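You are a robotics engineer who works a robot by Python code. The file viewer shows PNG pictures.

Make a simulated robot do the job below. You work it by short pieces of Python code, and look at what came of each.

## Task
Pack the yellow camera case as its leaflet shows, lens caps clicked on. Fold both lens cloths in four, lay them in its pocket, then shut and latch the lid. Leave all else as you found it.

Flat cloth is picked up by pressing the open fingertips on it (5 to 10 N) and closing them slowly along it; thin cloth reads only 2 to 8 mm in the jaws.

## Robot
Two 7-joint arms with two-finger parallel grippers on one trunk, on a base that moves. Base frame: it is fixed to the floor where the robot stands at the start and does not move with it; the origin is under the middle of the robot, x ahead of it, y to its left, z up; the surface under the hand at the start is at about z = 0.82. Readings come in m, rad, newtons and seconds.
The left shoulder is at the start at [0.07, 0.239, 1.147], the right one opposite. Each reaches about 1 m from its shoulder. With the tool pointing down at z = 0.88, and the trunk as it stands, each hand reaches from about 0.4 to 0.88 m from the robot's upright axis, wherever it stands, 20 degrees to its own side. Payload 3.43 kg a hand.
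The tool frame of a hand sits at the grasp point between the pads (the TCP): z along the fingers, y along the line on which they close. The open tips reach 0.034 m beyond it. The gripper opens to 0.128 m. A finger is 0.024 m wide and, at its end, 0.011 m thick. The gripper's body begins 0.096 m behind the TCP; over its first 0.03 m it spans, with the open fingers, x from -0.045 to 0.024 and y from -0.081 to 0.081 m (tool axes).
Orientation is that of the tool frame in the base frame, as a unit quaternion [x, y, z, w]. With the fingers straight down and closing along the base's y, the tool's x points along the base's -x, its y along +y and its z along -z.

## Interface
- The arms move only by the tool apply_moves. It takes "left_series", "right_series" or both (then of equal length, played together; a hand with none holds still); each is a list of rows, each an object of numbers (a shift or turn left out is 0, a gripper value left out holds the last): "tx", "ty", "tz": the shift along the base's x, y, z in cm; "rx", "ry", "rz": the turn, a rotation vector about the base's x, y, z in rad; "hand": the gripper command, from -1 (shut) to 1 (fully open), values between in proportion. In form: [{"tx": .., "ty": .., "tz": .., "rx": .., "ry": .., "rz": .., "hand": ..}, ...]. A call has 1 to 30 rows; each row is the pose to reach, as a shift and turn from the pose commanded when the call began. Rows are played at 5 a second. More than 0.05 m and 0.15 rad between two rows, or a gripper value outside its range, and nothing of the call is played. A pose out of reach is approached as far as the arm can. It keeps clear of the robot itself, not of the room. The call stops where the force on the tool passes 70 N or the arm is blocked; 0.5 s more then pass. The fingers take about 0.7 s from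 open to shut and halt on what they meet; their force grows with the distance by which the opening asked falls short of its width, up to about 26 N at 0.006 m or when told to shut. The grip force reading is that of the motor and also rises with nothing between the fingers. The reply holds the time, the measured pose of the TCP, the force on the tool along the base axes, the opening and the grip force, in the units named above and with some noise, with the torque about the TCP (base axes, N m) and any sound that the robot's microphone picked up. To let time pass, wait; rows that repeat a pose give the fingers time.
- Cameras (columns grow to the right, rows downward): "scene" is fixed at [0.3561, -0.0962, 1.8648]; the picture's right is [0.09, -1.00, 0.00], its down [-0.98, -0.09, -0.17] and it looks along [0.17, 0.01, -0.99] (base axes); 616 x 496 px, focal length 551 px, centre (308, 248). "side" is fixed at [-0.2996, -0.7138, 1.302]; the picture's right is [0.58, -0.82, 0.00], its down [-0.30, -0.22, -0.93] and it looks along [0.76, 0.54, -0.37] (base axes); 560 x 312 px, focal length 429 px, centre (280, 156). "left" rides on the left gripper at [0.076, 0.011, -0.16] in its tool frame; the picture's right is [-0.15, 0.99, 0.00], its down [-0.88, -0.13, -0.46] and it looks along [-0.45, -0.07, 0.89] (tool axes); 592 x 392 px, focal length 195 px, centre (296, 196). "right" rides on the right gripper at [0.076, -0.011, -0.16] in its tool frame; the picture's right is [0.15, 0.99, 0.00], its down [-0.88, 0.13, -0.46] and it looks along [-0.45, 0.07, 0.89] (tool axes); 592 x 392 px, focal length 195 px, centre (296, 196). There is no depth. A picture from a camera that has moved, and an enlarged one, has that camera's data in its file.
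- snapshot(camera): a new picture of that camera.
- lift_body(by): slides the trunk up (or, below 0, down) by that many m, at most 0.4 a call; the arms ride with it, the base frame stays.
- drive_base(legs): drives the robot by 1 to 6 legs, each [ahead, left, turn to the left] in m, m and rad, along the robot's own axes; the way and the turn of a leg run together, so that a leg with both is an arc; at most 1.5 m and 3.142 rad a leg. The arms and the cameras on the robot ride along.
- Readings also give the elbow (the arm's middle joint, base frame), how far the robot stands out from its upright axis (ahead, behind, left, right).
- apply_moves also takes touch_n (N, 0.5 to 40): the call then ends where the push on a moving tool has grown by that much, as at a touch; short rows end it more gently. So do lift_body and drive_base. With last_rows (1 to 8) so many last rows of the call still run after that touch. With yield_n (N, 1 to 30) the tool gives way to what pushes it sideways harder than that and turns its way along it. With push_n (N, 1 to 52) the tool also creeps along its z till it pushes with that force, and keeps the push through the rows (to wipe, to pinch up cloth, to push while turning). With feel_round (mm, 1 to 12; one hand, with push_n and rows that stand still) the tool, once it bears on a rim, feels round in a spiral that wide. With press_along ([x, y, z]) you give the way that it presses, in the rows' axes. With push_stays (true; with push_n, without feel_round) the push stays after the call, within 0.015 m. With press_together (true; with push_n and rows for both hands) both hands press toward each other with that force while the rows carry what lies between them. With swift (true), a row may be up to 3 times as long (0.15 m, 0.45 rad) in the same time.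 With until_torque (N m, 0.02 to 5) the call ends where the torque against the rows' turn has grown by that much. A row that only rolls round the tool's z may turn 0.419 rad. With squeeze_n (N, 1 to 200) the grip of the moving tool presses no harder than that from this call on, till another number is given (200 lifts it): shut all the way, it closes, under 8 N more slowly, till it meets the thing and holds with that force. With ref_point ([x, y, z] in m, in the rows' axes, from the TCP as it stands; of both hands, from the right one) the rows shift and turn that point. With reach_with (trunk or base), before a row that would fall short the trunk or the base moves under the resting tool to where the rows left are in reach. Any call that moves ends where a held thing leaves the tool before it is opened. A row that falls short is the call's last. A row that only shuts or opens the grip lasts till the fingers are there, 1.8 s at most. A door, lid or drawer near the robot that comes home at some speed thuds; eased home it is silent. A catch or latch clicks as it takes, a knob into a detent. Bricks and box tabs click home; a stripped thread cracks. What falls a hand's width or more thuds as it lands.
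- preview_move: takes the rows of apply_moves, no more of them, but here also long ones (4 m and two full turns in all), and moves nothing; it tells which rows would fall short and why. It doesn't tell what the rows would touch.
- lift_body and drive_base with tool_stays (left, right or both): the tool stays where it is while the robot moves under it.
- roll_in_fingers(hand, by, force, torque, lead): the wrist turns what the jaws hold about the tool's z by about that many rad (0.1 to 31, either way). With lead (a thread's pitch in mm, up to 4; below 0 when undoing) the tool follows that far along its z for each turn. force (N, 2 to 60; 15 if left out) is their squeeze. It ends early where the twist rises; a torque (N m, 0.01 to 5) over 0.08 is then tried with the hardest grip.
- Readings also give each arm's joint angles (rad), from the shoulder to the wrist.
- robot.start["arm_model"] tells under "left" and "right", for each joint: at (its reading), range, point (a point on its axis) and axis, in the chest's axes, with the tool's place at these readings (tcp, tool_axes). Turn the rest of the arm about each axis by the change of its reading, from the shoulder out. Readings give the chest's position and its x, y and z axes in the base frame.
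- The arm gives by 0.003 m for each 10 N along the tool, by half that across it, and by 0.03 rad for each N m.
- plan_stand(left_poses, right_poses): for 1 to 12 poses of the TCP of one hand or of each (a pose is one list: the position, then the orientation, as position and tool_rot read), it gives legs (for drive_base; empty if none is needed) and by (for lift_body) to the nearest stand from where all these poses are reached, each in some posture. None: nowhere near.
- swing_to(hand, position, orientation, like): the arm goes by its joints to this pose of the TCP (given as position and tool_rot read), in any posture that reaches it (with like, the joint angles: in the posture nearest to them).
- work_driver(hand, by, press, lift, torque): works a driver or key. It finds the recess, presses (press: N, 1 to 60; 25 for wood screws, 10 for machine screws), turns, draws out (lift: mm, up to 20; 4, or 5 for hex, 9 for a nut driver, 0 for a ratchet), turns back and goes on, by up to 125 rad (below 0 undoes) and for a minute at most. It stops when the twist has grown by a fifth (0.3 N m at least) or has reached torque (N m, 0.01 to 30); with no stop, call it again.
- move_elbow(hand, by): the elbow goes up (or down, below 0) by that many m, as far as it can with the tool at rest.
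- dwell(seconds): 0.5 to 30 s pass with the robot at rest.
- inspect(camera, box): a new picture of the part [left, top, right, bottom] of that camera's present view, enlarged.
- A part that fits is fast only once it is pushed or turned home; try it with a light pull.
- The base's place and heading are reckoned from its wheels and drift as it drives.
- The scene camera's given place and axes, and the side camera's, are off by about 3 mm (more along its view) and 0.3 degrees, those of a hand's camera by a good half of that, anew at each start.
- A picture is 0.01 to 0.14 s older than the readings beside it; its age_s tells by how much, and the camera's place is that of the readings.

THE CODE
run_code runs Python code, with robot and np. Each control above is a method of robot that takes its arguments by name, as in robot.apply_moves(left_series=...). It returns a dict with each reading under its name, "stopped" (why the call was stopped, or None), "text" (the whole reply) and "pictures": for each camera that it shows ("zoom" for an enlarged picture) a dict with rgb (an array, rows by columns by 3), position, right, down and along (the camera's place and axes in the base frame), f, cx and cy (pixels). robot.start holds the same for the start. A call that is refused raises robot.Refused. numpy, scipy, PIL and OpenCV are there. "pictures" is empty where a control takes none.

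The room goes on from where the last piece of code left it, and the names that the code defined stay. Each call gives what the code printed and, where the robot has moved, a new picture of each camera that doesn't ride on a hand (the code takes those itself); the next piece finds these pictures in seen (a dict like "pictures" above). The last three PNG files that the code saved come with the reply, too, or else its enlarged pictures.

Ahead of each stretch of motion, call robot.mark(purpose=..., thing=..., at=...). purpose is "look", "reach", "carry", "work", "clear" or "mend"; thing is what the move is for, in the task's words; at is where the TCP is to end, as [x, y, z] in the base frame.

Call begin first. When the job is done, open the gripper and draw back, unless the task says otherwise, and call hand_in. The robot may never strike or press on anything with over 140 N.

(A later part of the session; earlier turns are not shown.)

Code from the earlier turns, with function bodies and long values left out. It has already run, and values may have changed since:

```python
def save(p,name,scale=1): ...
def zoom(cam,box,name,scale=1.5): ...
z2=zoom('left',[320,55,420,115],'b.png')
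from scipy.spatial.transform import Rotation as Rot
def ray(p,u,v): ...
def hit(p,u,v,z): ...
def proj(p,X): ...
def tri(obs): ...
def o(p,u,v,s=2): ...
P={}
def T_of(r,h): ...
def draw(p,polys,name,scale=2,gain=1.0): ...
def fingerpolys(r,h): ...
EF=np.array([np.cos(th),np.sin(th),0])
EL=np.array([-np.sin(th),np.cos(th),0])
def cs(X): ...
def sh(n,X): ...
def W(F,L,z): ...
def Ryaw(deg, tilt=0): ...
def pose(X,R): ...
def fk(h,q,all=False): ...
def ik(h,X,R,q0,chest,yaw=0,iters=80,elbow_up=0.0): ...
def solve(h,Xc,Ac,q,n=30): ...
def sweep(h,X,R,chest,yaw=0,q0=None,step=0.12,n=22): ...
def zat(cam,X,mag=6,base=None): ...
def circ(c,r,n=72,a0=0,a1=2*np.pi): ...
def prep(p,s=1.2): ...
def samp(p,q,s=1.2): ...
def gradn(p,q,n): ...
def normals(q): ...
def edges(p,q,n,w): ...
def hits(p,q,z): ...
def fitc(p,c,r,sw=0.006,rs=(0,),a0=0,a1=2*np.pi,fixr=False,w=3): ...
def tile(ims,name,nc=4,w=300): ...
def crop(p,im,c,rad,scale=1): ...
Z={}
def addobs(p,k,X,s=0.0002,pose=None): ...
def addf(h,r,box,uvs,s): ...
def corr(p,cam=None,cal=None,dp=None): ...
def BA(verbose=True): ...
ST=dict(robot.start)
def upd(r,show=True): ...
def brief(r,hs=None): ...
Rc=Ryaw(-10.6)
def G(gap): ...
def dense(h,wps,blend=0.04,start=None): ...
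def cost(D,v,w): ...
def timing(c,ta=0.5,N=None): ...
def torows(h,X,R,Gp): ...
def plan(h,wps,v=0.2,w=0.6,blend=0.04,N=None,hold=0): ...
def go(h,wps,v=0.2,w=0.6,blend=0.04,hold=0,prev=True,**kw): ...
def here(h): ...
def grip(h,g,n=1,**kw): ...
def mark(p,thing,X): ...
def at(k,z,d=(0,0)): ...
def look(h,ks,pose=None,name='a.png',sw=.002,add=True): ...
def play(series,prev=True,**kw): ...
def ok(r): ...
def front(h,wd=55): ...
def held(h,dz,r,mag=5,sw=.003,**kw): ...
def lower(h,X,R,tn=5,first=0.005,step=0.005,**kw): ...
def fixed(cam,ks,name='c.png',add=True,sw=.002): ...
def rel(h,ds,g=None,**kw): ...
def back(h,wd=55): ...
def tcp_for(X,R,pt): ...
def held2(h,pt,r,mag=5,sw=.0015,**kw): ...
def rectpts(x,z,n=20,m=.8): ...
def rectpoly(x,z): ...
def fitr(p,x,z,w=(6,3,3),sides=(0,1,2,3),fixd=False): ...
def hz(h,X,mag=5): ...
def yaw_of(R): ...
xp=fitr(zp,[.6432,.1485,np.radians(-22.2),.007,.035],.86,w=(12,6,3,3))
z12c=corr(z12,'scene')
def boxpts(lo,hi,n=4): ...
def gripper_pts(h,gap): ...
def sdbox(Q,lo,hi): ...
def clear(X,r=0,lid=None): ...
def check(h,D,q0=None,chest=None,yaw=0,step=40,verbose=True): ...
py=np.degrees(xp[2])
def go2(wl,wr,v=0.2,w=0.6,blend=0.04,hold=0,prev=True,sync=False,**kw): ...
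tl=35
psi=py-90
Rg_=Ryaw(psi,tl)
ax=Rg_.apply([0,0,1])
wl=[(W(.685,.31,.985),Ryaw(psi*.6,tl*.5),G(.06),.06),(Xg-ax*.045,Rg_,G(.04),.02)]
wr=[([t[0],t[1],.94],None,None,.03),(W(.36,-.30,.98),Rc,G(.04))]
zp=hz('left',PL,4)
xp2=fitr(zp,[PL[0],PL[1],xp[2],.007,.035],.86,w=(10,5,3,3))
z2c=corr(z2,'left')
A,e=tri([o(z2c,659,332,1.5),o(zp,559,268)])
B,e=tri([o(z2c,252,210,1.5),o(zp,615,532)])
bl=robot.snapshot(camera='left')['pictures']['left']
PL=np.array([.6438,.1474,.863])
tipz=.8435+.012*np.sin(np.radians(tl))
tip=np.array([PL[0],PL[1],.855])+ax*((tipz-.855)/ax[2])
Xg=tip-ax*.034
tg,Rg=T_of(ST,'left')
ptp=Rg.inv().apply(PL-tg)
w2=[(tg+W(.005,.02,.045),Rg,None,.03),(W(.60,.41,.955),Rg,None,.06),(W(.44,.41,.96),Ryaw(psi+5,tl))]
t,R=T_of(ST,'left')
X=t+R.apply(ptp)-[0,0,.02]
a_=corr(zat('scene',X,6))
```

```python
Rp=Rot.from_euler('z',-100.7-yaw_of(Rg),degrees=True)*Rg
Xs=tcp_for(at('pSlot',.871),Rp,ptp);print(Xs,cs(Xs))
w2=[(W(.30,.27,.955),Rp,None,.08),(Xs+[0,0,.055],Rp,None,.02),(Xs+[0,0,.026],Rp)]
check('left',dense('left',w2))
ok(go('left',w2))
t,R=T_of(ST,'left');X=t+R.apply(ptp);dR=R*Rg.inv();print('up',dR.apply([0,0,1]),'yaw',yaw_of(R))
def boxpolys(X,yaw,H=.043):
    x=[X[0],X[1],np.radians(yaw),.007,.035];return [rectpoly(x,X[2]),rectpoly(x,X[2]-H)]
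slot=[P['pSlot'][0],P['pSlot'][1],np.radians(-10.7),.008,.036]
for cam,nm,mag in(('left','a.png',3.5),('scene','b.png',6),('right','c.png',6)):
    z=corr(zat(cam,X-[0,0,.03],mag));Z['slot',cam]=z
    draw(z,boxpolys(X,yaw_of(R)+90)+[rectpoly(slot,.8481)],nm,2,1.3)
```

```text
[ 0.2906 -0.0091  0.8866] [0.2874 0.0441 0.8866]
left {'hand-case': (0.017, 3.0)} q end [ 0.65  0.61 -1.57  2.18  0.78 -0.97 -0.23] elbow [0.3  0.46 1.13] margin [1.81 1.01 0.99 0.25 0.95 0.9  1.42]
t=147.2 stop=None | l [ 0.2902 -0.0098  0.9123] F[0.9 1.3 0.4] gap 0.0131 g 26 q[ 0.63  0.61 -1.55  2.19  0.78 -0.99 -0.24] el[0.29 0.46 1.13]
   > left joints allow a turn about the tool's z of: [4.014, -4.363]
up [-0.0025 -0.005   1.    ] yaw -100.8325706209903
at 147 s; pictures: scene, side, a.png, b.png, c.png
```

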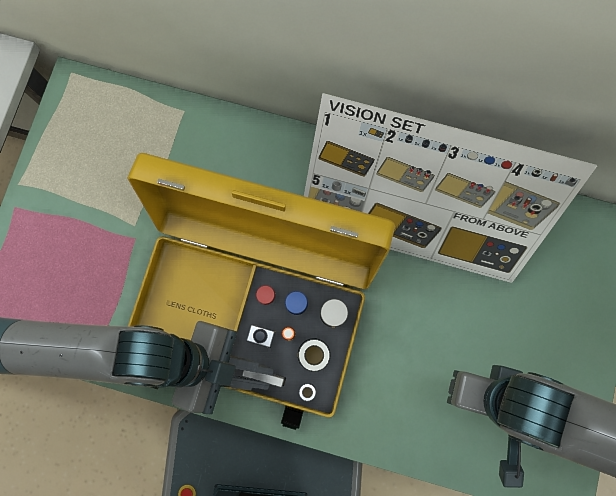

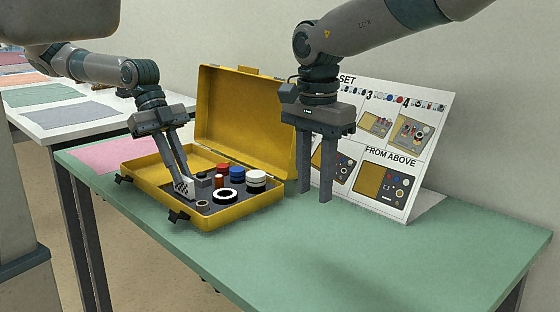

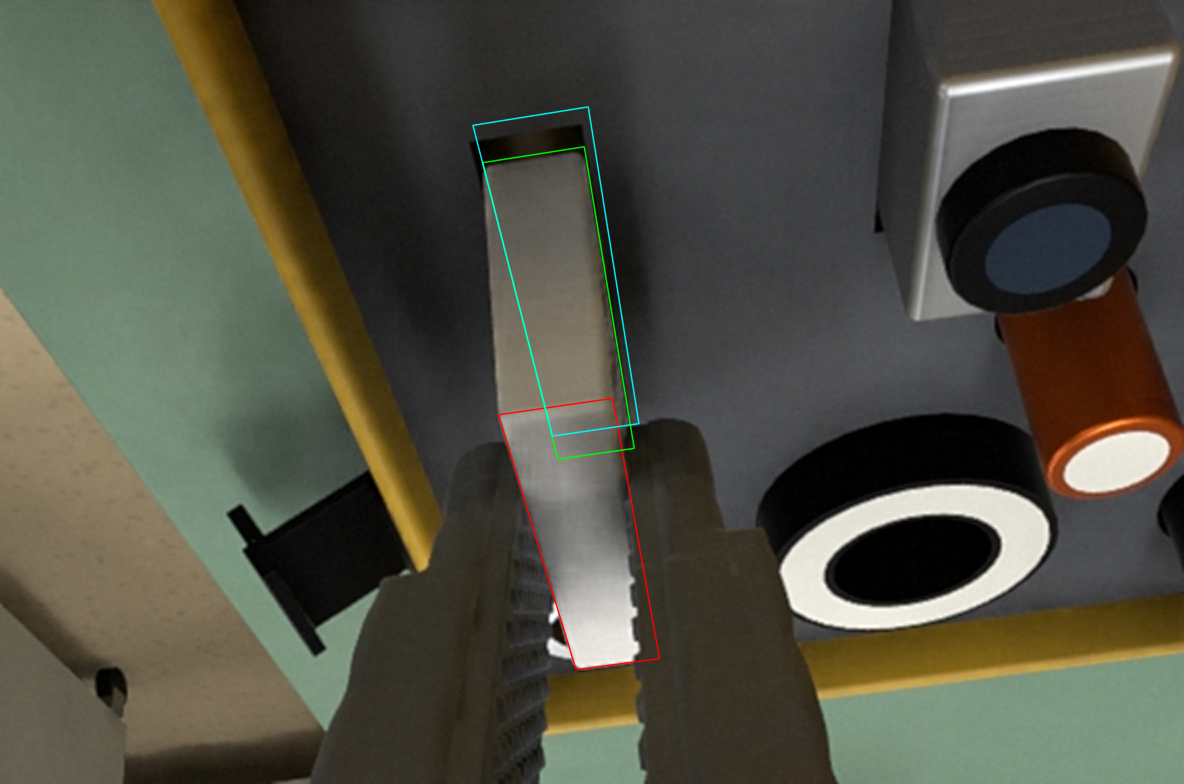

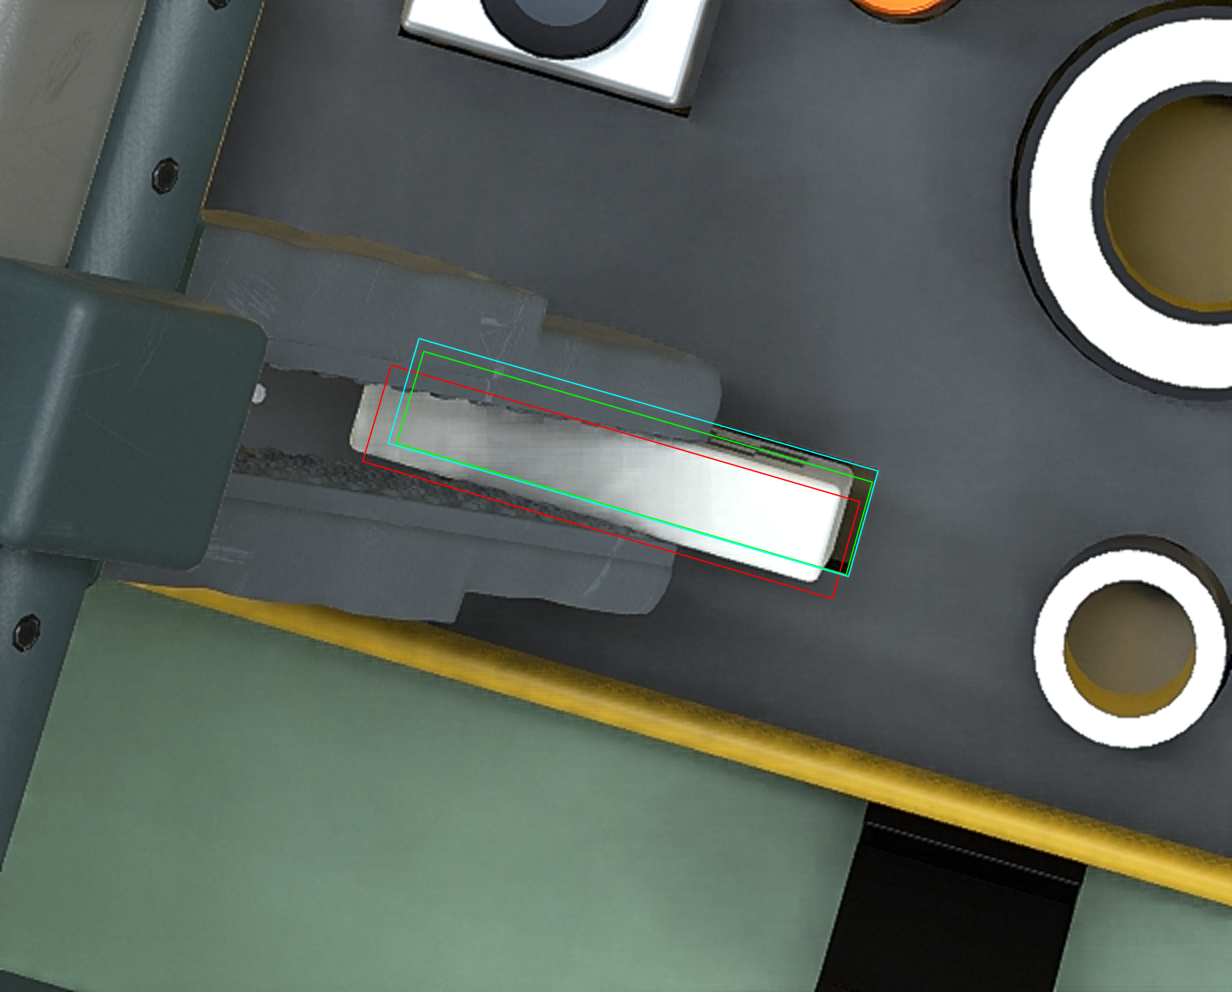

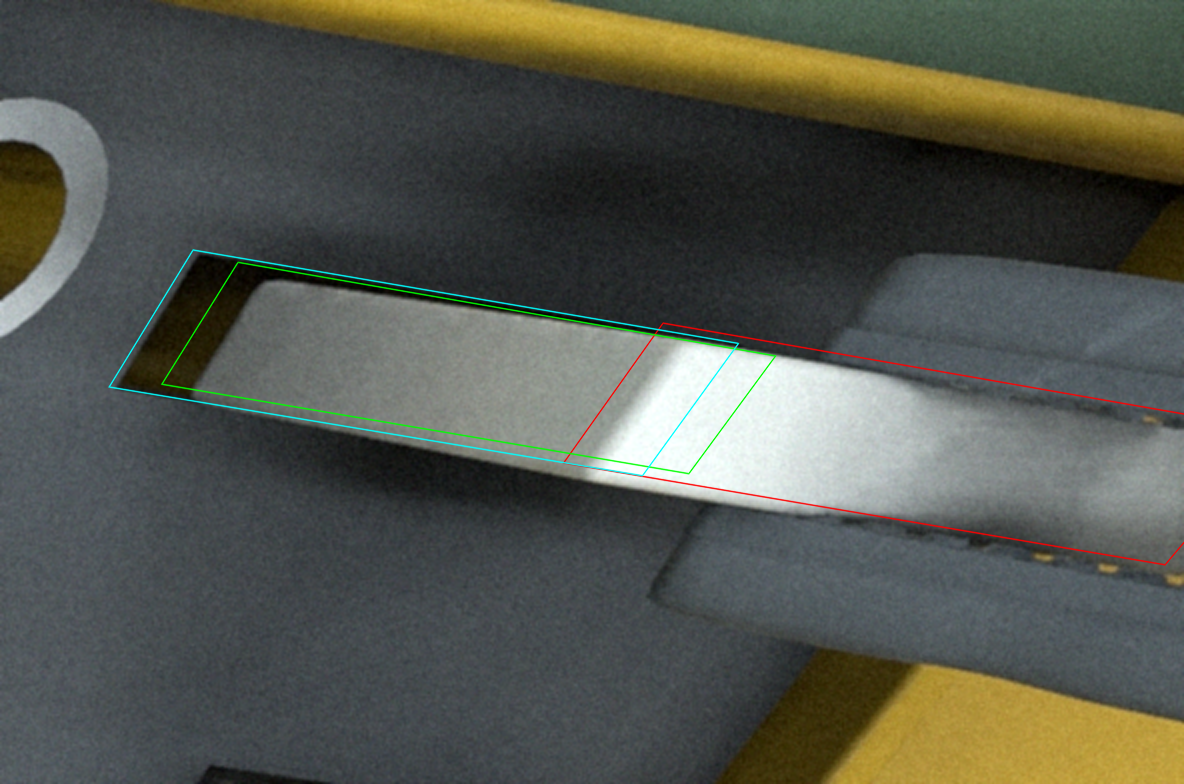

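```python
t=here('left');X=t+W(-.001,-.0018,0);X[2]=Xs[2]-.004
r=lower('left',X,Rp,first=.001)
print(here('left')[2]-Xs[2])
z=corr(zat('side',P['pSlot'],6));draw(z,[rectpoly(slot,.8481)],'a.png',2,1.3)
z=corr(zat('scene',P['pSlot'],6));draw(z,[rectpoly(slot,.8481)],'b.png',1.5,1.3);
```

```text
t=149.4 stop=stopped in row 7 (left hand): the force on the tool changed by as much as was asked; the commanded pose now lies on the row's line, as far along as the tool got | l [ 0.2885 -0.0109  0.887 ] F[1.  1.1 0.6] gap 0.0131 g 26 q[ 0.6   0.61 -1.56  2.13  0.75 -0.94 -0.27] el[0.28 0.46 1.12]
   > left joints allow a turn about the tool's z of: [4.014, -4.363]
   > stopped in row 7 (left hand): the force on the tool changed by as much as was asked; the commanded pose now lies on the row's line, as far along as the tool got
0.00039999999999995595
at 149 s; pictures: scene, side, a.png, b.png
```

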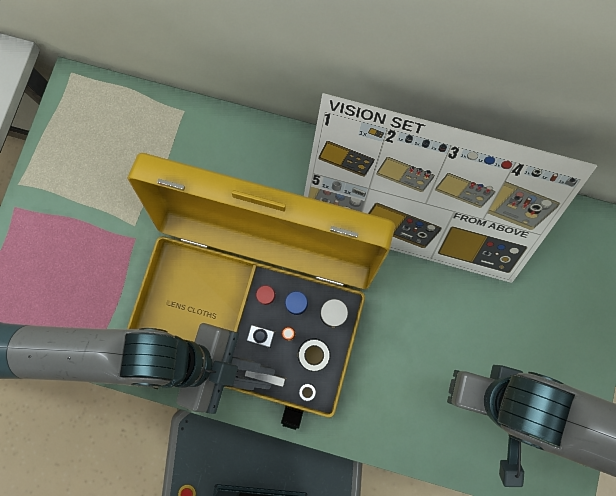

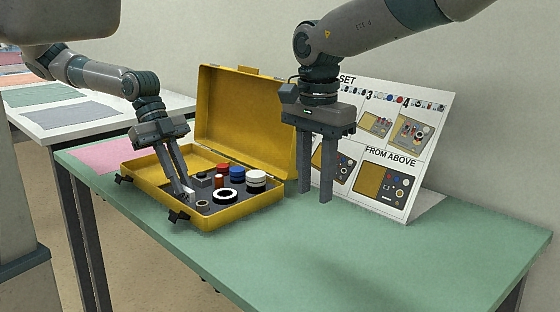

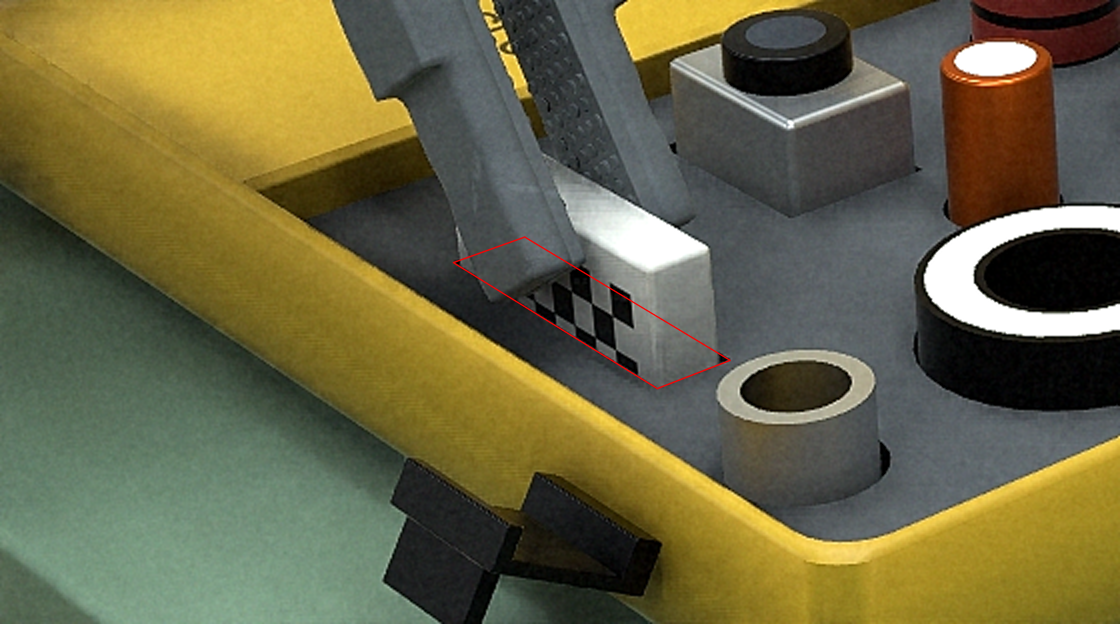

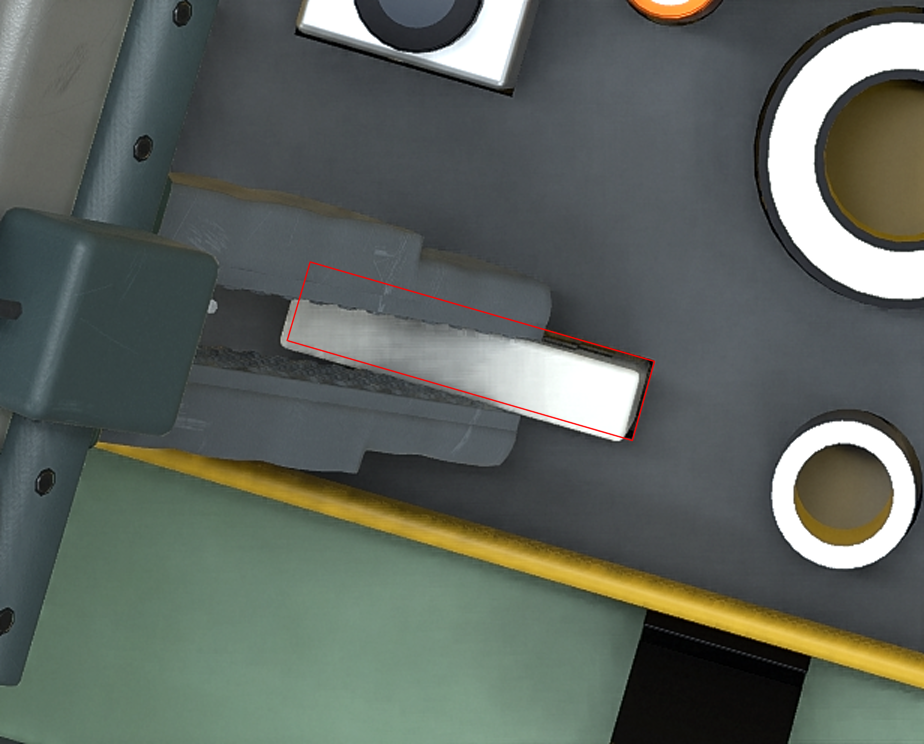

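```python
t=here('left')
mark('clear','checkered plate',t+W(0,.03,.06))
ok(grip('left',G(.021)))
def cz(cam,box,name,scale=2,gain=1.1):
    z=robot.inspect(camera=cam,box=box)['pictures']['zoom'];z['cam']=cam;z=corr(z);draw(z,[],name,scale,gain);return z
za=cz('scene',[0,40,220,260],'a.png');zb=cz('side',[0,40,230,200],'b.png');zc=cz('side',[0,130,320,312],'c.png')
```

```text
t=150.1 stop=None | l [ 0.2891 -0.0107  0.8874] F[0.7 1.1 0.6] gap 0.0212 g 0 q[ 0.6   0.61 -1.56  2.13  0.76 -0.94 -0.27] el[0.28 0.46 1.12]
   > left_mean force: [0.85, 1.29, 0.59]
   > right_mean force: [0.76, 0.99, 0.23]
   > left joints allow a turn about the tool's z of: [4.014, -4.363]
at 150 s; pictures: scene, side, a.png, b.png, c.png
```

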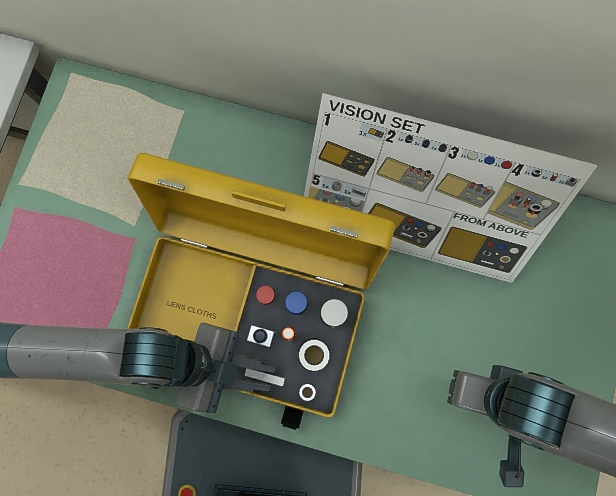

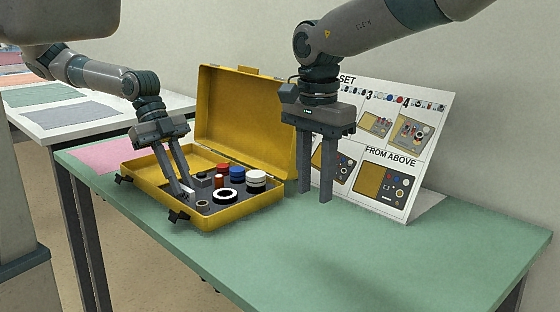

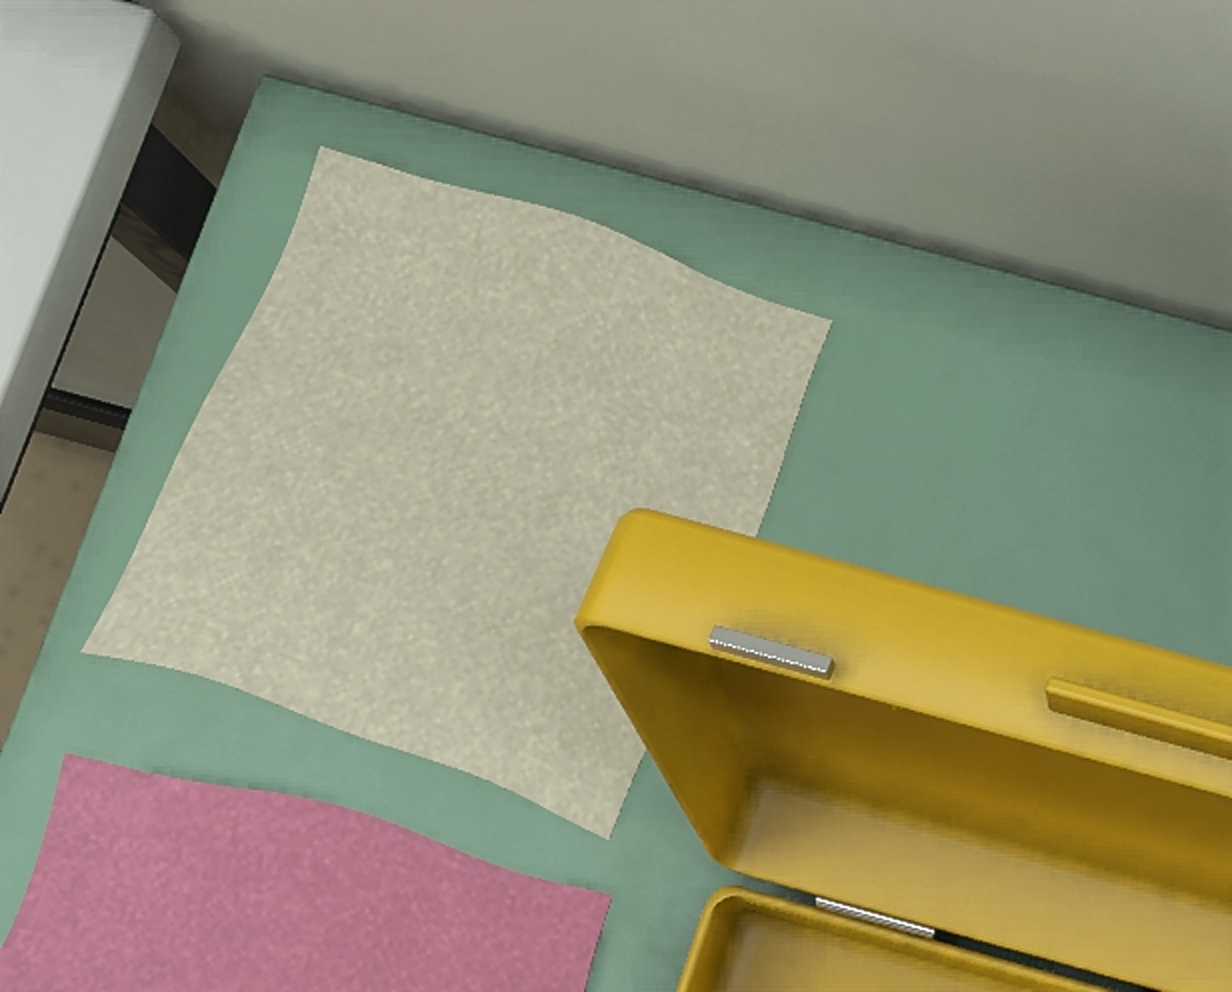

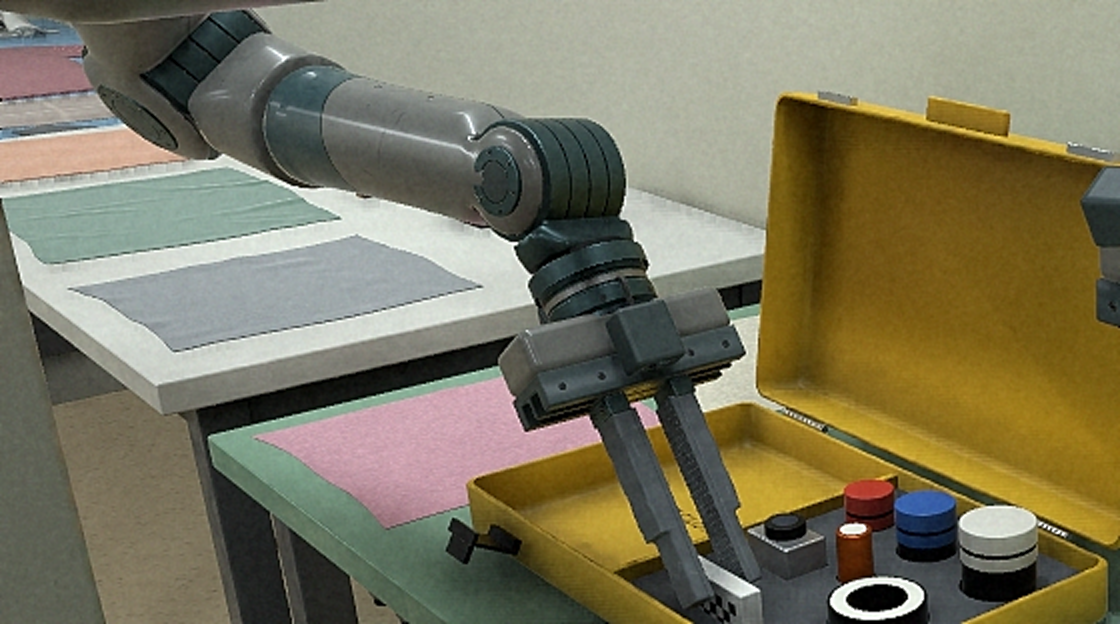

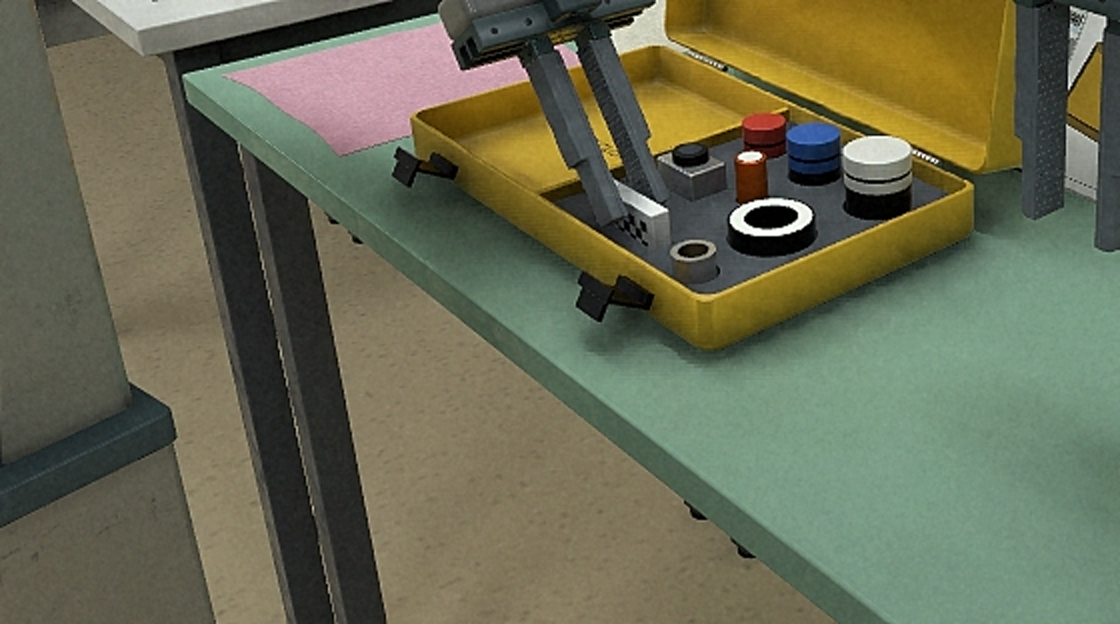

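```python
ZC=.8215
BEI=np.array([hit(za,u/2,v/2,ZC) for u,v in((321,146),(832,321),(609,839),(81,652))])
PIN=np.array([hit(za,66/2,754/2,ZC),hit(za,611/2,897/2,ZC),hit(z12c,265/2,897/2,ZC),hit(zb,254/2,438/2,ZC)])
for nm,C in(('beige',BEI),('pink',PIN)):
    print(nm,cs(C),'sides',np.linalg.norm(C-np.roll(C,1,0),axis=1),'centre',cs(C.mean(0)))
sh('pink FR side',hit(zb,387/2,528/2,ZC))
sh('table FL',hit(zb,210/2,437/2,.82))
for z in(.82,.86,.88,.9): sh('other table FR %.2f'%z,hit(zb,158/2,384/2,z));sh('   BR',hit(za,150/2,12/2,z))
for nm,(u,v) in dict(BL=(474,545),FL=(356,862),BR=(718,614),FR=(622,936)).items(): sh('pocket '+nm,hit(z12c,u/2,v/2,.86))
S1=corr(robot.snapshot(camera='scene')['pictures']['scene'],'scene')
for z in(.2,.3,.4): print(z,hit(S1,176,411,z),hit(S1,361,462,z),hit(S1,164,495,z))
zd=cz('scene',[140,380,380,496],'a.png')
ze=cz('right',[200,0,592,150],'b.png')
```

```text
beige [[0.7593 0.5807 0.8215]
 [0.7408 0.3328 0.8215]
 [0.4905 0.3537 0.8215]
 [0.5082 0.6019 0.8215]] sides [0.252  0.2486 0.2512 0.2489] centre [0.6247 0.4673 0.8215]
pink [[0.4635 0.5921 0.8215]
 [0.4667 0.3448 0.8215]
 [0.2172 0.3435 0.8215]
 [0.212  0.587  0.8215]] sides [0.2516 0.2473 0.2495 0.2436] centre [0.3398 0.4669 0.8215]
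pink FR side [0.2753 0.2986 0.8215] case axes [0.2163 0.3438 0.8215]
table FL [0.2984 0.5732 0.82  ] case axes [0.1889 0.618  0.82  ]
other table FR 0.82 [0.3392 0.733  0.82  ] case axes [0.1999 0.7826 0.82  ]
   BR [0.9114 0.5217 0.82  ] case axes [0.801 0.679 0.82 ]
other table FR 0.86 [0.2861 0.6131 0.86  ] case axes [0.1696 0.6549 0.86  ]
   BR [0.8901 0.498  0.86  ] case axes [0.7844 0.6519 0.86  ]
other table FR 0.88 [0.2596 0.5531 0.88  ] case axes [0.1544 0.5911 0.88  ]
   BR [0.8795 0.4862 0.88  ] case axes [0.7761 0.6383 0.88  ]
other table FR 0.90 [0.233  0.4931 0.9   ] case axes [0.1393 0.5273 0.9   ]
   BR [0.8688 0.4743 0.9   ] case axes [0.7679 0.6247 0.9   ]
pocket BL [0.5144 0.1814 0.86  ] case axes [0.4727 0.2722 0.86  ]
pocket FL [0.3056 0.2295 0.86  ] case axes [0.2586 0.2813 0.86  ]
pocket BR [0.4829 0.0175 0.86  ] case axes [0.4716 0.1052 0.86  ]
pocket FR [0.2748 0.0564 0.86  ] case axes [0.26   0.1056 0.86  ]
0.2 [0.1239 0.2738 0.2   ] [ 0.0297 -0.2744  0.2   ] [-0.1086  0.2785  0.2   ]
0.3 [0.1378 0.2515 0.3   ] [ 0.0493 -0.2638  0.3   ] [-0.0808  0.256   0.3   ]
0.4 [0.1517 0.2292 0.4   ] [ 0.0688 -0.2531  0.4   ] [-0.0529  0.2334  0.4   ]
at 150 s; pictures: a.png, b.png
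```

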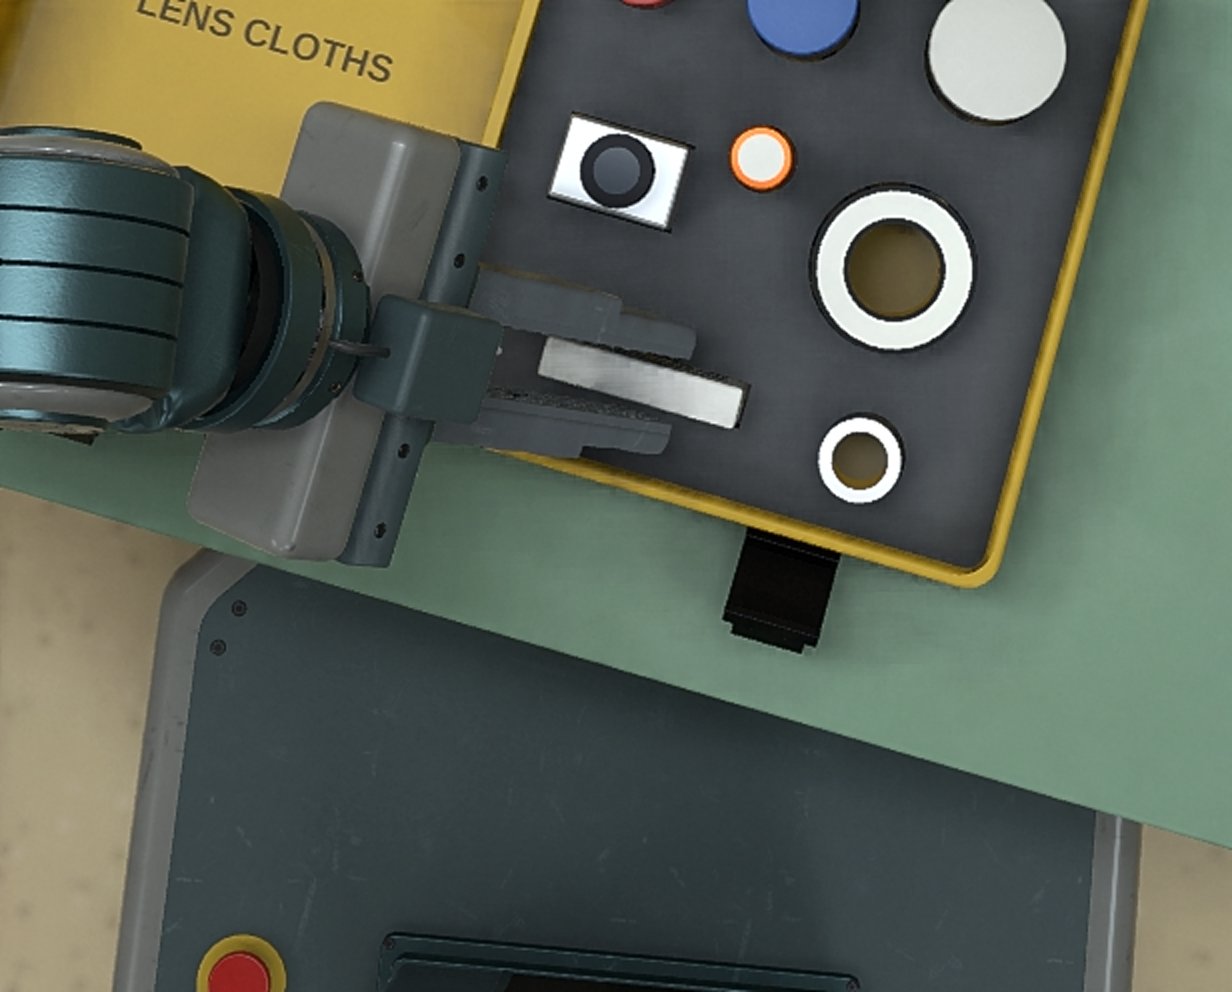

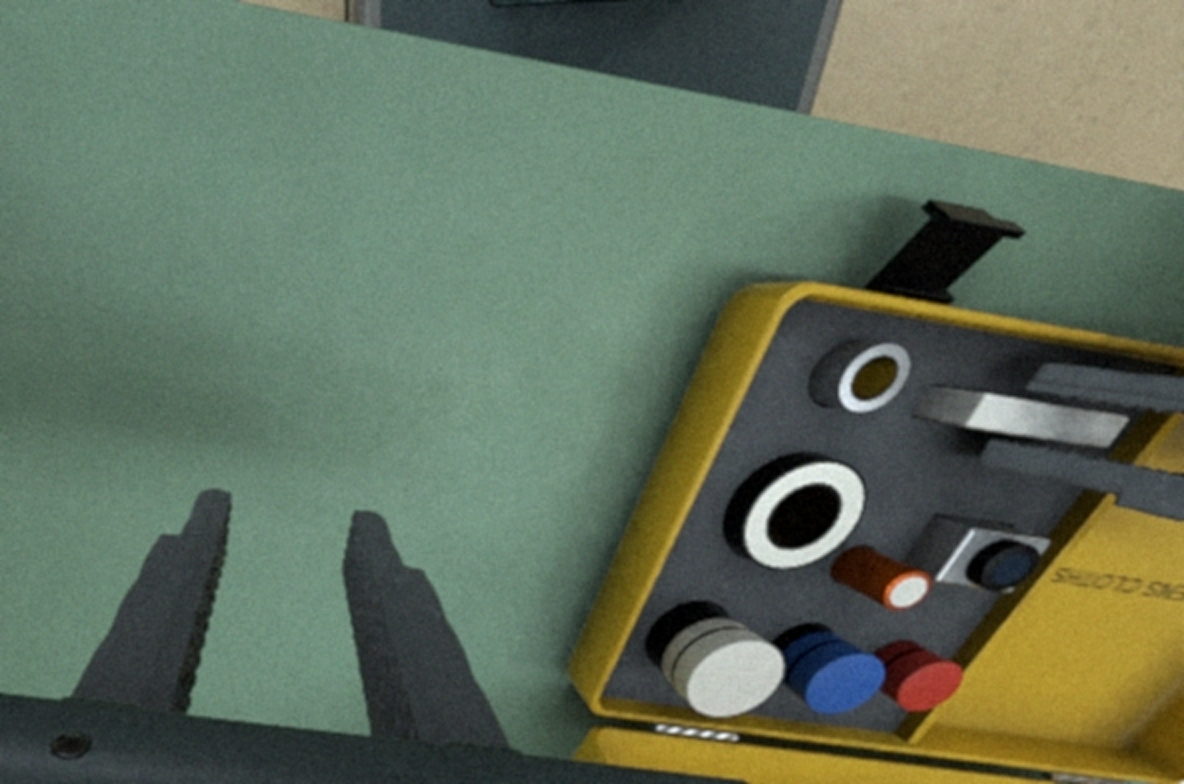

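```python
Y0=-10.6
def Rlean(psi,leanF=0,leanL=0):
    # leanF>0: wrist toward +F ; leanL>0: wrist toward +L
    return Rot.from_rotvec(EL*np.radians(leanF))*Rot.from_rotvec(-EF*np.radians(leanL))*Ryaw(psi)
print(cs(Rlean(-100.6,10,0).apply([0,0,-1])),cs(Rlean(-100.6,0,10).apply([0,0,-1])))
Rq=Rlean(Y0-90)
for Fb,Lb in((-.05,.47),(-.05,.55),(-.08,.52)):
    ch=W(Fb,Lb,1.426);print('stand',Fb,Lb)
    for h,dl,q0 in(('left',.095,[.9,.5,-1.6,1.9,1.1,-1.3,-.5]),('right',-.095,[.8,.6,-1.5,2.1,-2.3,1.5,0.])):
        for nm,X,R in(('pink',W(.34,.467+dl,.855),Rq),('pinkup',W(.38,.467+dl,.99),Rq),('lay',W(.25,.467+dl,.86),Rlean(Y0-90,-25)),('beige',W(.625,.467+dl,.855),Rq),('2nd',W(.33,.467,.855),Rc),('pocket',W(.37,.19,1.03),Rc),('pocket2',W(.3,.19,.87),Rlean(Y0-90,-25)),('latchR',W(.21,-.04,.88),Rc),('latchL',W(.21,.22,.88),Rc)):
            if h=='left' and nm in('latchR',):continue
            o_=sweep(h,X,R,ch,np.radians(Y0),q0,n=8)
            if not o_: print('  ',h,nm,'none');continue
            b=max(o_,key=lambda a:a[0]);pp=b[3];s=np.linspace(0,1,10)[:,None];Fa=pp[3]*(1-s)+pp[5]*s
            print('  ',h,nm,np.round(b[2],2),'mg %.2f j%d'%b[:2],'elbow',np.round(cs(pp[3]),2),'arm-lid %.3f'%clear(Fa,np.linspace(.07,.045,10))['lid'].min())
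```

```text
[ 0.1736 -0.      0.9848] [0.     0.1736 0.9848]
stand -0.05 0.47
   left pink [ 1.05  0.46 -1.95  1.95  0.88 -1.24  0.13] mg 0.56 j3 elbow [0.36 0.87 1.22] arm-lid 0.281
   left pinkup [ 1.45  0.44 -2.06  2.11  1.18 -1.18  0.2 ] mg 0.40 j3 elbow [0.41 0.87 1.37] arm-lid 0.288
   left lay [ 0.57  0.51 -1.82  2.22  0.01 -1.7   0.22] mg 0.29 j3 elbow [0.22 0.89 1.09] arm-lid 0.409
   left beige [ 1.08  0.21 -1.6   0.95  1.24 -1.19 -0.75] mg 0.61 j1 elbow [0.39 0.77 1.22] arm-lid 0.231
   left 2nd [ 0.93  0.27 -1.8   1.84  0.86 -1.4   1.71] mg 0.61 j5 elbow [0.35 0.8  1.17] arm-lid 0.214
   left pocket [ 1.12 -0.36 -1.55  1.3   1.12 -1.63  1.65] mg 0.04 j1 elbow [0.37 0.53 1.26] arm-lid 0.175
   left pocket2 [ 0.49 -0.36 -1.57  1.3   0.06 -1.67  0.01] mg 0.04 j1 elbow [0.2  0.53 1.08] arm-lid 0.264
   left latchL [ 0.57 -0.29 -1.58  1.48  0.58 -1.73  1.69] mg 0.11 j1 elbow [0.23 0.56 1.09] arm-lid 0.253
   right pink [ 0.95  0.51 -1.81  1.96 -2.3   1.32  0.04] mg 0.56 j3 elbow [0.33 0.05 1.19] arm-lid 0.137
   right pinkup [ 1.03  0.55 -1.52  2.12 -2.09  1.6  -0.02] mg 0.40 j3 elbow [0.34 0.04 1.23] arm-lid 0.150
   right lay [ 0.96  0.34 -2.3   2.23 -2.96  1.64  0.7 ] mg -0.10 j4 elbow [0.34 0.11 1.17] arm-lid 0.130
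   right beige [ 1.05  0.22 -1.54  0.96 -1.95  1.22 -0.77] mg 0.62 j1 elbow [0.39 0.17 1.22] arm-lid -0.011
   right 2nd [ 1.03  0.26 -1.92  1.85 -2.24  1.3  -1.36] mg 0.63 j4 elbow [0.37 0.15 1.2 ] arm-lid 0.115
   right pocket [ 0.77  0.98 -1.1   2.27 -2.03  1.66 -1.98] mg 0.25 j3 elbow [ 0.21 -0.11  1.25] arm-lid 0.184
   right pocket2 [ 0.1   0.97 -1.07  2.27 -3.05  1.26 -0.3 ] mg -0.19 j4 elbow [ 0.06 -0.11  1.16] arm-lid 0.272
   right latchR [ 0.33  1.49 -1.33  2.06 -2.27  0.79 -2.29] mg 0.45 j3 elbow [ 0.04 -0.19  1.37] arm-lid 0.268
   right latchL [ 0.46  0.97 -1.45  2.34 -2.58  1.44 -1.73] mg 0.17 j3 elbow [ 0.14 -0.1   1.19] arm-lid 0.268
stand -0.05 0.55
   left pink [ 0.99  0.29 -1.87  1.84  0.9  -1.33  0.15] mg 0.67 j3 elbow [0.36 0.88 1.19] arm-lid 0.281
   left pinkup [ 1.44  0.25 -2.02  2.    1.24 -1.19  0.27] mg 0.51 j3 elbow [0.43 0.87 1.36] arm-lid 0.288
   left lay [ 0.92  0.14 -2.21  2.11  0.31 -1.69  0.7 ] mg 0.31 j5 elbow [0.35 0.83 1.15] arm-lid 0.409
   left beige [ 1.04  0.03 -1.52  0.79  1.16 -1.24 -0.75] mg 0.43 j1 elbow [0.39 0.77 1.21] arm-lid 0.231
   left 2nd [ 0.87  0.1  -1.72  1.68  0.85 -1.47  1.68] mg 0.50 j1 elbow [0.34 0.8  1.15] arm-lid 0.214
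   left pocket [ 1.14 -0.59 -1.56  0.92  1.13 -1.55  1.51] mg -0.19 j1 elbow [0.32 0.52 1.29] arm-lid 0.184
   left pocket2 [ 0.49 -0.59 -1.57  0.92  0.06 -1.51 -0.  ] mg -0.19 j1 elbow [0.18 0.52 1.13] arm-lid 0.272
   left latchL [ 0.58 -0.5  -1.6   1.16  0.6  -1.62  1.64] mg -0.09 j1 elbow [0.21 0.56 1.12] arm-lid 0.261
   right pink [ 0.82  0.71 -1.65  2.01 -2.34  1.34 -0.15] mg 0.50 j3 elbow [0.27 0.06 1.19] arm-lid 0.148
   right pinkup [ 0.9   0.74 -1.36  2.18 -2.11  1.63 -0.2 ] mg 0.34 j3 elbow [0.29 0.05 1.22] arm-lid 0.159
   right lay [ 0.95  0.58 -2.32  2.3  -3.11  1.54  0.61] mg -0.25 j4 elbow [0.3  0.1  1.19] arm-lid 0.171
   right beige [ 1.05  0.36 -1.54  1.03 -1.92  1.2  -0.84] mg 0.77 j1 elbow [0.37 0.19 1.22] arm-lid -0.007
   right 2nd [ 0.97  0.47 -1.86  1.96 -2.3   1.32 -1.47] mg 0.55 j3 elbow [0.34 0.15 1.2 ] arm-lid 0.138
   right pocket [ 0.73  1.17 -1.06  2.22 -1.98  1.53 -2.17] mg 0.30 j3 elbow [ 0.16 -0.07  1.29] arm-lid 0.184
   right pocket2 [ 0.05  1.16 -1.02  2.22 -3.    1.03 -0.28] mg -0.14 j4 elbow [ 0.04 -0.07  1.23] arm-lid 0.272
   right latchR [ 1.04  1.56 -2.06  1.88 -2.04  0.63 -2.57] mg 0.43 j6 elbow [ 0.04 -0.12  1.4 ] arm-lid 0.268
   right latchL [ 0.43  1.17 -1.41  2.31 -2.53  1.24 -1.87] mg 0.20 j3 elbow [ 0.1  -0.07  1.25] arm-lid 0.268
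stand -0.08 0.52
   left pink [ 1.02  0.36 -1.86  1.82  0.93 -1.29  0.06] mg 0.69 j3 elbow [0.33 0.88 1.2 ] arm-lid 0.281
   left pinkup [ 1.41  0.35 -1.96  1.97  1.24 -1.23  0.14] mg 0.55 j3 elbow [0.39 0.88 1.35] arm-lid 0.288
   left lay [ 0.96  0.24 -2.2   2.13  0.3  -1.62  0.65] mg 0.37 j2 elbow [0.32 0.84 1.17] arm-lid 0.409
   left beige [ 1.09  0.01 -1.59  0.63  1.29 -1.18 -0.89] mg 0.41 j1 elbow [0.37 0.73 1.23] arm-lid 0.231
   left 2nd [ 0.91  0.16 -1.72  1.68  0.89 -1.42  1.62] mg 0.56 j1 elbow [0.32 0.8  1.16] arm-lid 0.214
   left pocket [ 1.16 -0.51 -1.56  0.98  1.16 -1.55  1.49] mg -0.11 j1 elbow [0.32 0.52 1.29] arm-lid 0.184
   left pocket2 [ 0.53 -0.5  -1.54  1.03  0.09 -1.54 -0.03] mg -0.10 j1 elbow [0.17 0.53 1.12] arm-lid 0.272
   left latchL [ 0.63 -0.41 -1.57  1.24  0.63 -1.64  1.62] mg -0.01 j1 elbow [0.21 0.56 1.12] arm-lid 0.263
   right pink [ 0.92  0.62 -1.72  1.92 -2.27  1.3  -0.13] mg 0.59 j3 elbow [0.27 0.06 1.2 ] arm-lid 0.148
   right pinkup [ 1.06  0.66 -1.52  2.08 -2.05  1.54 -0.16] mg 0.44 j3 elbow [0.3  0.05 1.25] arm-lid 0.160
   right lay [ 0.99  0.51 -2.29  2.24 -3.01  1.51  0.61] mg -0.15 j4 elbow [0.3 0.1 1.2] arm-lid 0.178
   right beige [ 1.1   0.24 -1.61  0.82 -1.82  1.16 -0.92] mg 0.64 j1 elbow [0.36 0.21 1.23] arm-lid -0.001
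   right 2nd [ 1.05  0.38 -1.91  1.86 -2.22  1.25 -1.47] mg 0.64 j4 elbow [0.34 0.15 1.21] arm-lid 0.143
   right pocket [ 0.77  1.05 -1.06  2.16 -1.99  1.6  -2.14] mg 0.36 j3 elbow [ 0.16 -0.08  1.27] arm-lid 0.184
   right pocket2 [ 0.12  1.06 -1.01  2.19 -2.94  1.12 -0.35] mg -0.08 j4 elbow [ 0.03 -0.08  1.2 ] arm-lid 0.272
   right latchR [ 1.    1.5  -1.98  1.91 -2.07  0.7  -2.48] mg 0.52 j6 elbow [ 0.03 -0.14  1.38] arm-lid 0.268
   right latchL [ 0.48  1.08 -1.4   2.28 -2.48  1.32 -1.86] mg 0.24 j3 elbow [ 0.1  -0.08  1.22] arm-lid 0.268
at 150 s; pictures: none, as the robot has not moved
```

```python
ACTIVE=['left','right']
t,R=T_of(ST,'left');ax=R.apply([0,0,1])
wl=[(t-ax*.02+[0,0,.025],R,None,.012),([.39,.063,.95],Ryaw(-90),G(.044))]
wr=[([.39,-.127,.95],Ryaw(-90),G(.044))]
check('left',dense('left',wl));check('right',dense('right',wr))
mark('clear','checkered plate',[.39,.063,.95])
ok(go2(wl,wr))
d=W(-.055,.50,0)[:2]-np.array(ST['robot x, y, heading'][:2]);thb=np.radians(Y0)-ST['robot x, y, heading'][2]
a_=-thb/2;dd=np.array([[np.cos(a_),-np.sin(a_)],[np.sin(a_),np.cos(a_)]])@d/np.sinc(thb/2/np.pi);print(dd,thb)
mark('reach','pink lens cloth',W(.34,.562,.855))
r=upd(robot.drive_base(legs=[[float(dd[0]),float(dd[1]),float(thb)]]))
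print(r['robot x, y, heading'],cs(here('left')),cs(here('right')))
save(robot.snapshot(camera='left')['pictures']['left'],'a.png',2);save(robot.snapshot(camera='right')['pictures']['right'],'b.png',2)
```

```text
left {'hand-case': (-0.008, 0.0)} q end [ 0.9   0.46 -1.54  2.12  0.92 -1.65  0.05] elbow [0.38 0.4  1.18] margin [1.75 0.86 1.01 0.28 1.94 0.36 2.73]
right {'hand-lid': (0.038, 1.0), 'hand-case': (0.055, 1.0)} q end [ 0.96  0.62 -1.62  2.19 -2.2   1.54  0.02] elbow [ 0.37 -0.46  1.22] margin [1.82 1.03 0.62 0.08 0.59 0.47 1.32]
t=153.8 stop=None | l [0.3901 0.0632 0.9498] F[-0.1 -0.3  0.1] gap 0.0430 g 0 q[ 0.9   0.47 -1.54  2.14  0.91 -1.65  0.06] el[0.38 0.4  1.18] | r [ 0.3899 -0.1262  0.9502] F[0.  0.2 0.2] gap 0.0437 g 0 q[ 0.94  0.62 -1.6   2.21 -2.22  1.56  0.02] el[ 0.37 -0.46  1.21]
   > left joints allow a turn about the tool's z of: [3.665, -3.316]
   > right joints allow a turn about the tool's z of: [3.316, -3.491]
[-0.0087  0.5024] -0.18600490071139894
t=160.8 stop=stopped in leg 1: the robot was blocked (the scanner: something stands in the base's way); the commanded pose is now the measured one | l [0.4255 0.4304 0.9498] F[0.  0.1 0.4] gap 0.0430 g 0 q[ 0.9   0.47 -1.54  2.14  0.91 -1.65  0.06] el[0.47 0.77 1.18] | r [0.3965 0.2431 0.9501] F[0.  0.  0.7] gap 0.0437 g 0 q[ 0.94  0.62 -1.6   2.21 -2.22  1.56  0.02] el[ 0.32 -0.09  1.21]
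   > stops so far: 1
   > stopped in leg 1: the robot was blocked (the scanner: something stands in the base's way); the commanded pose is now the measured one
[0.029, 0.4285, -0.154] [0.3399 0.5007 0.9498] [0.3456 0.3113 0.9501]
at 161 s; pictures: scene, side, a.png, b.png
```

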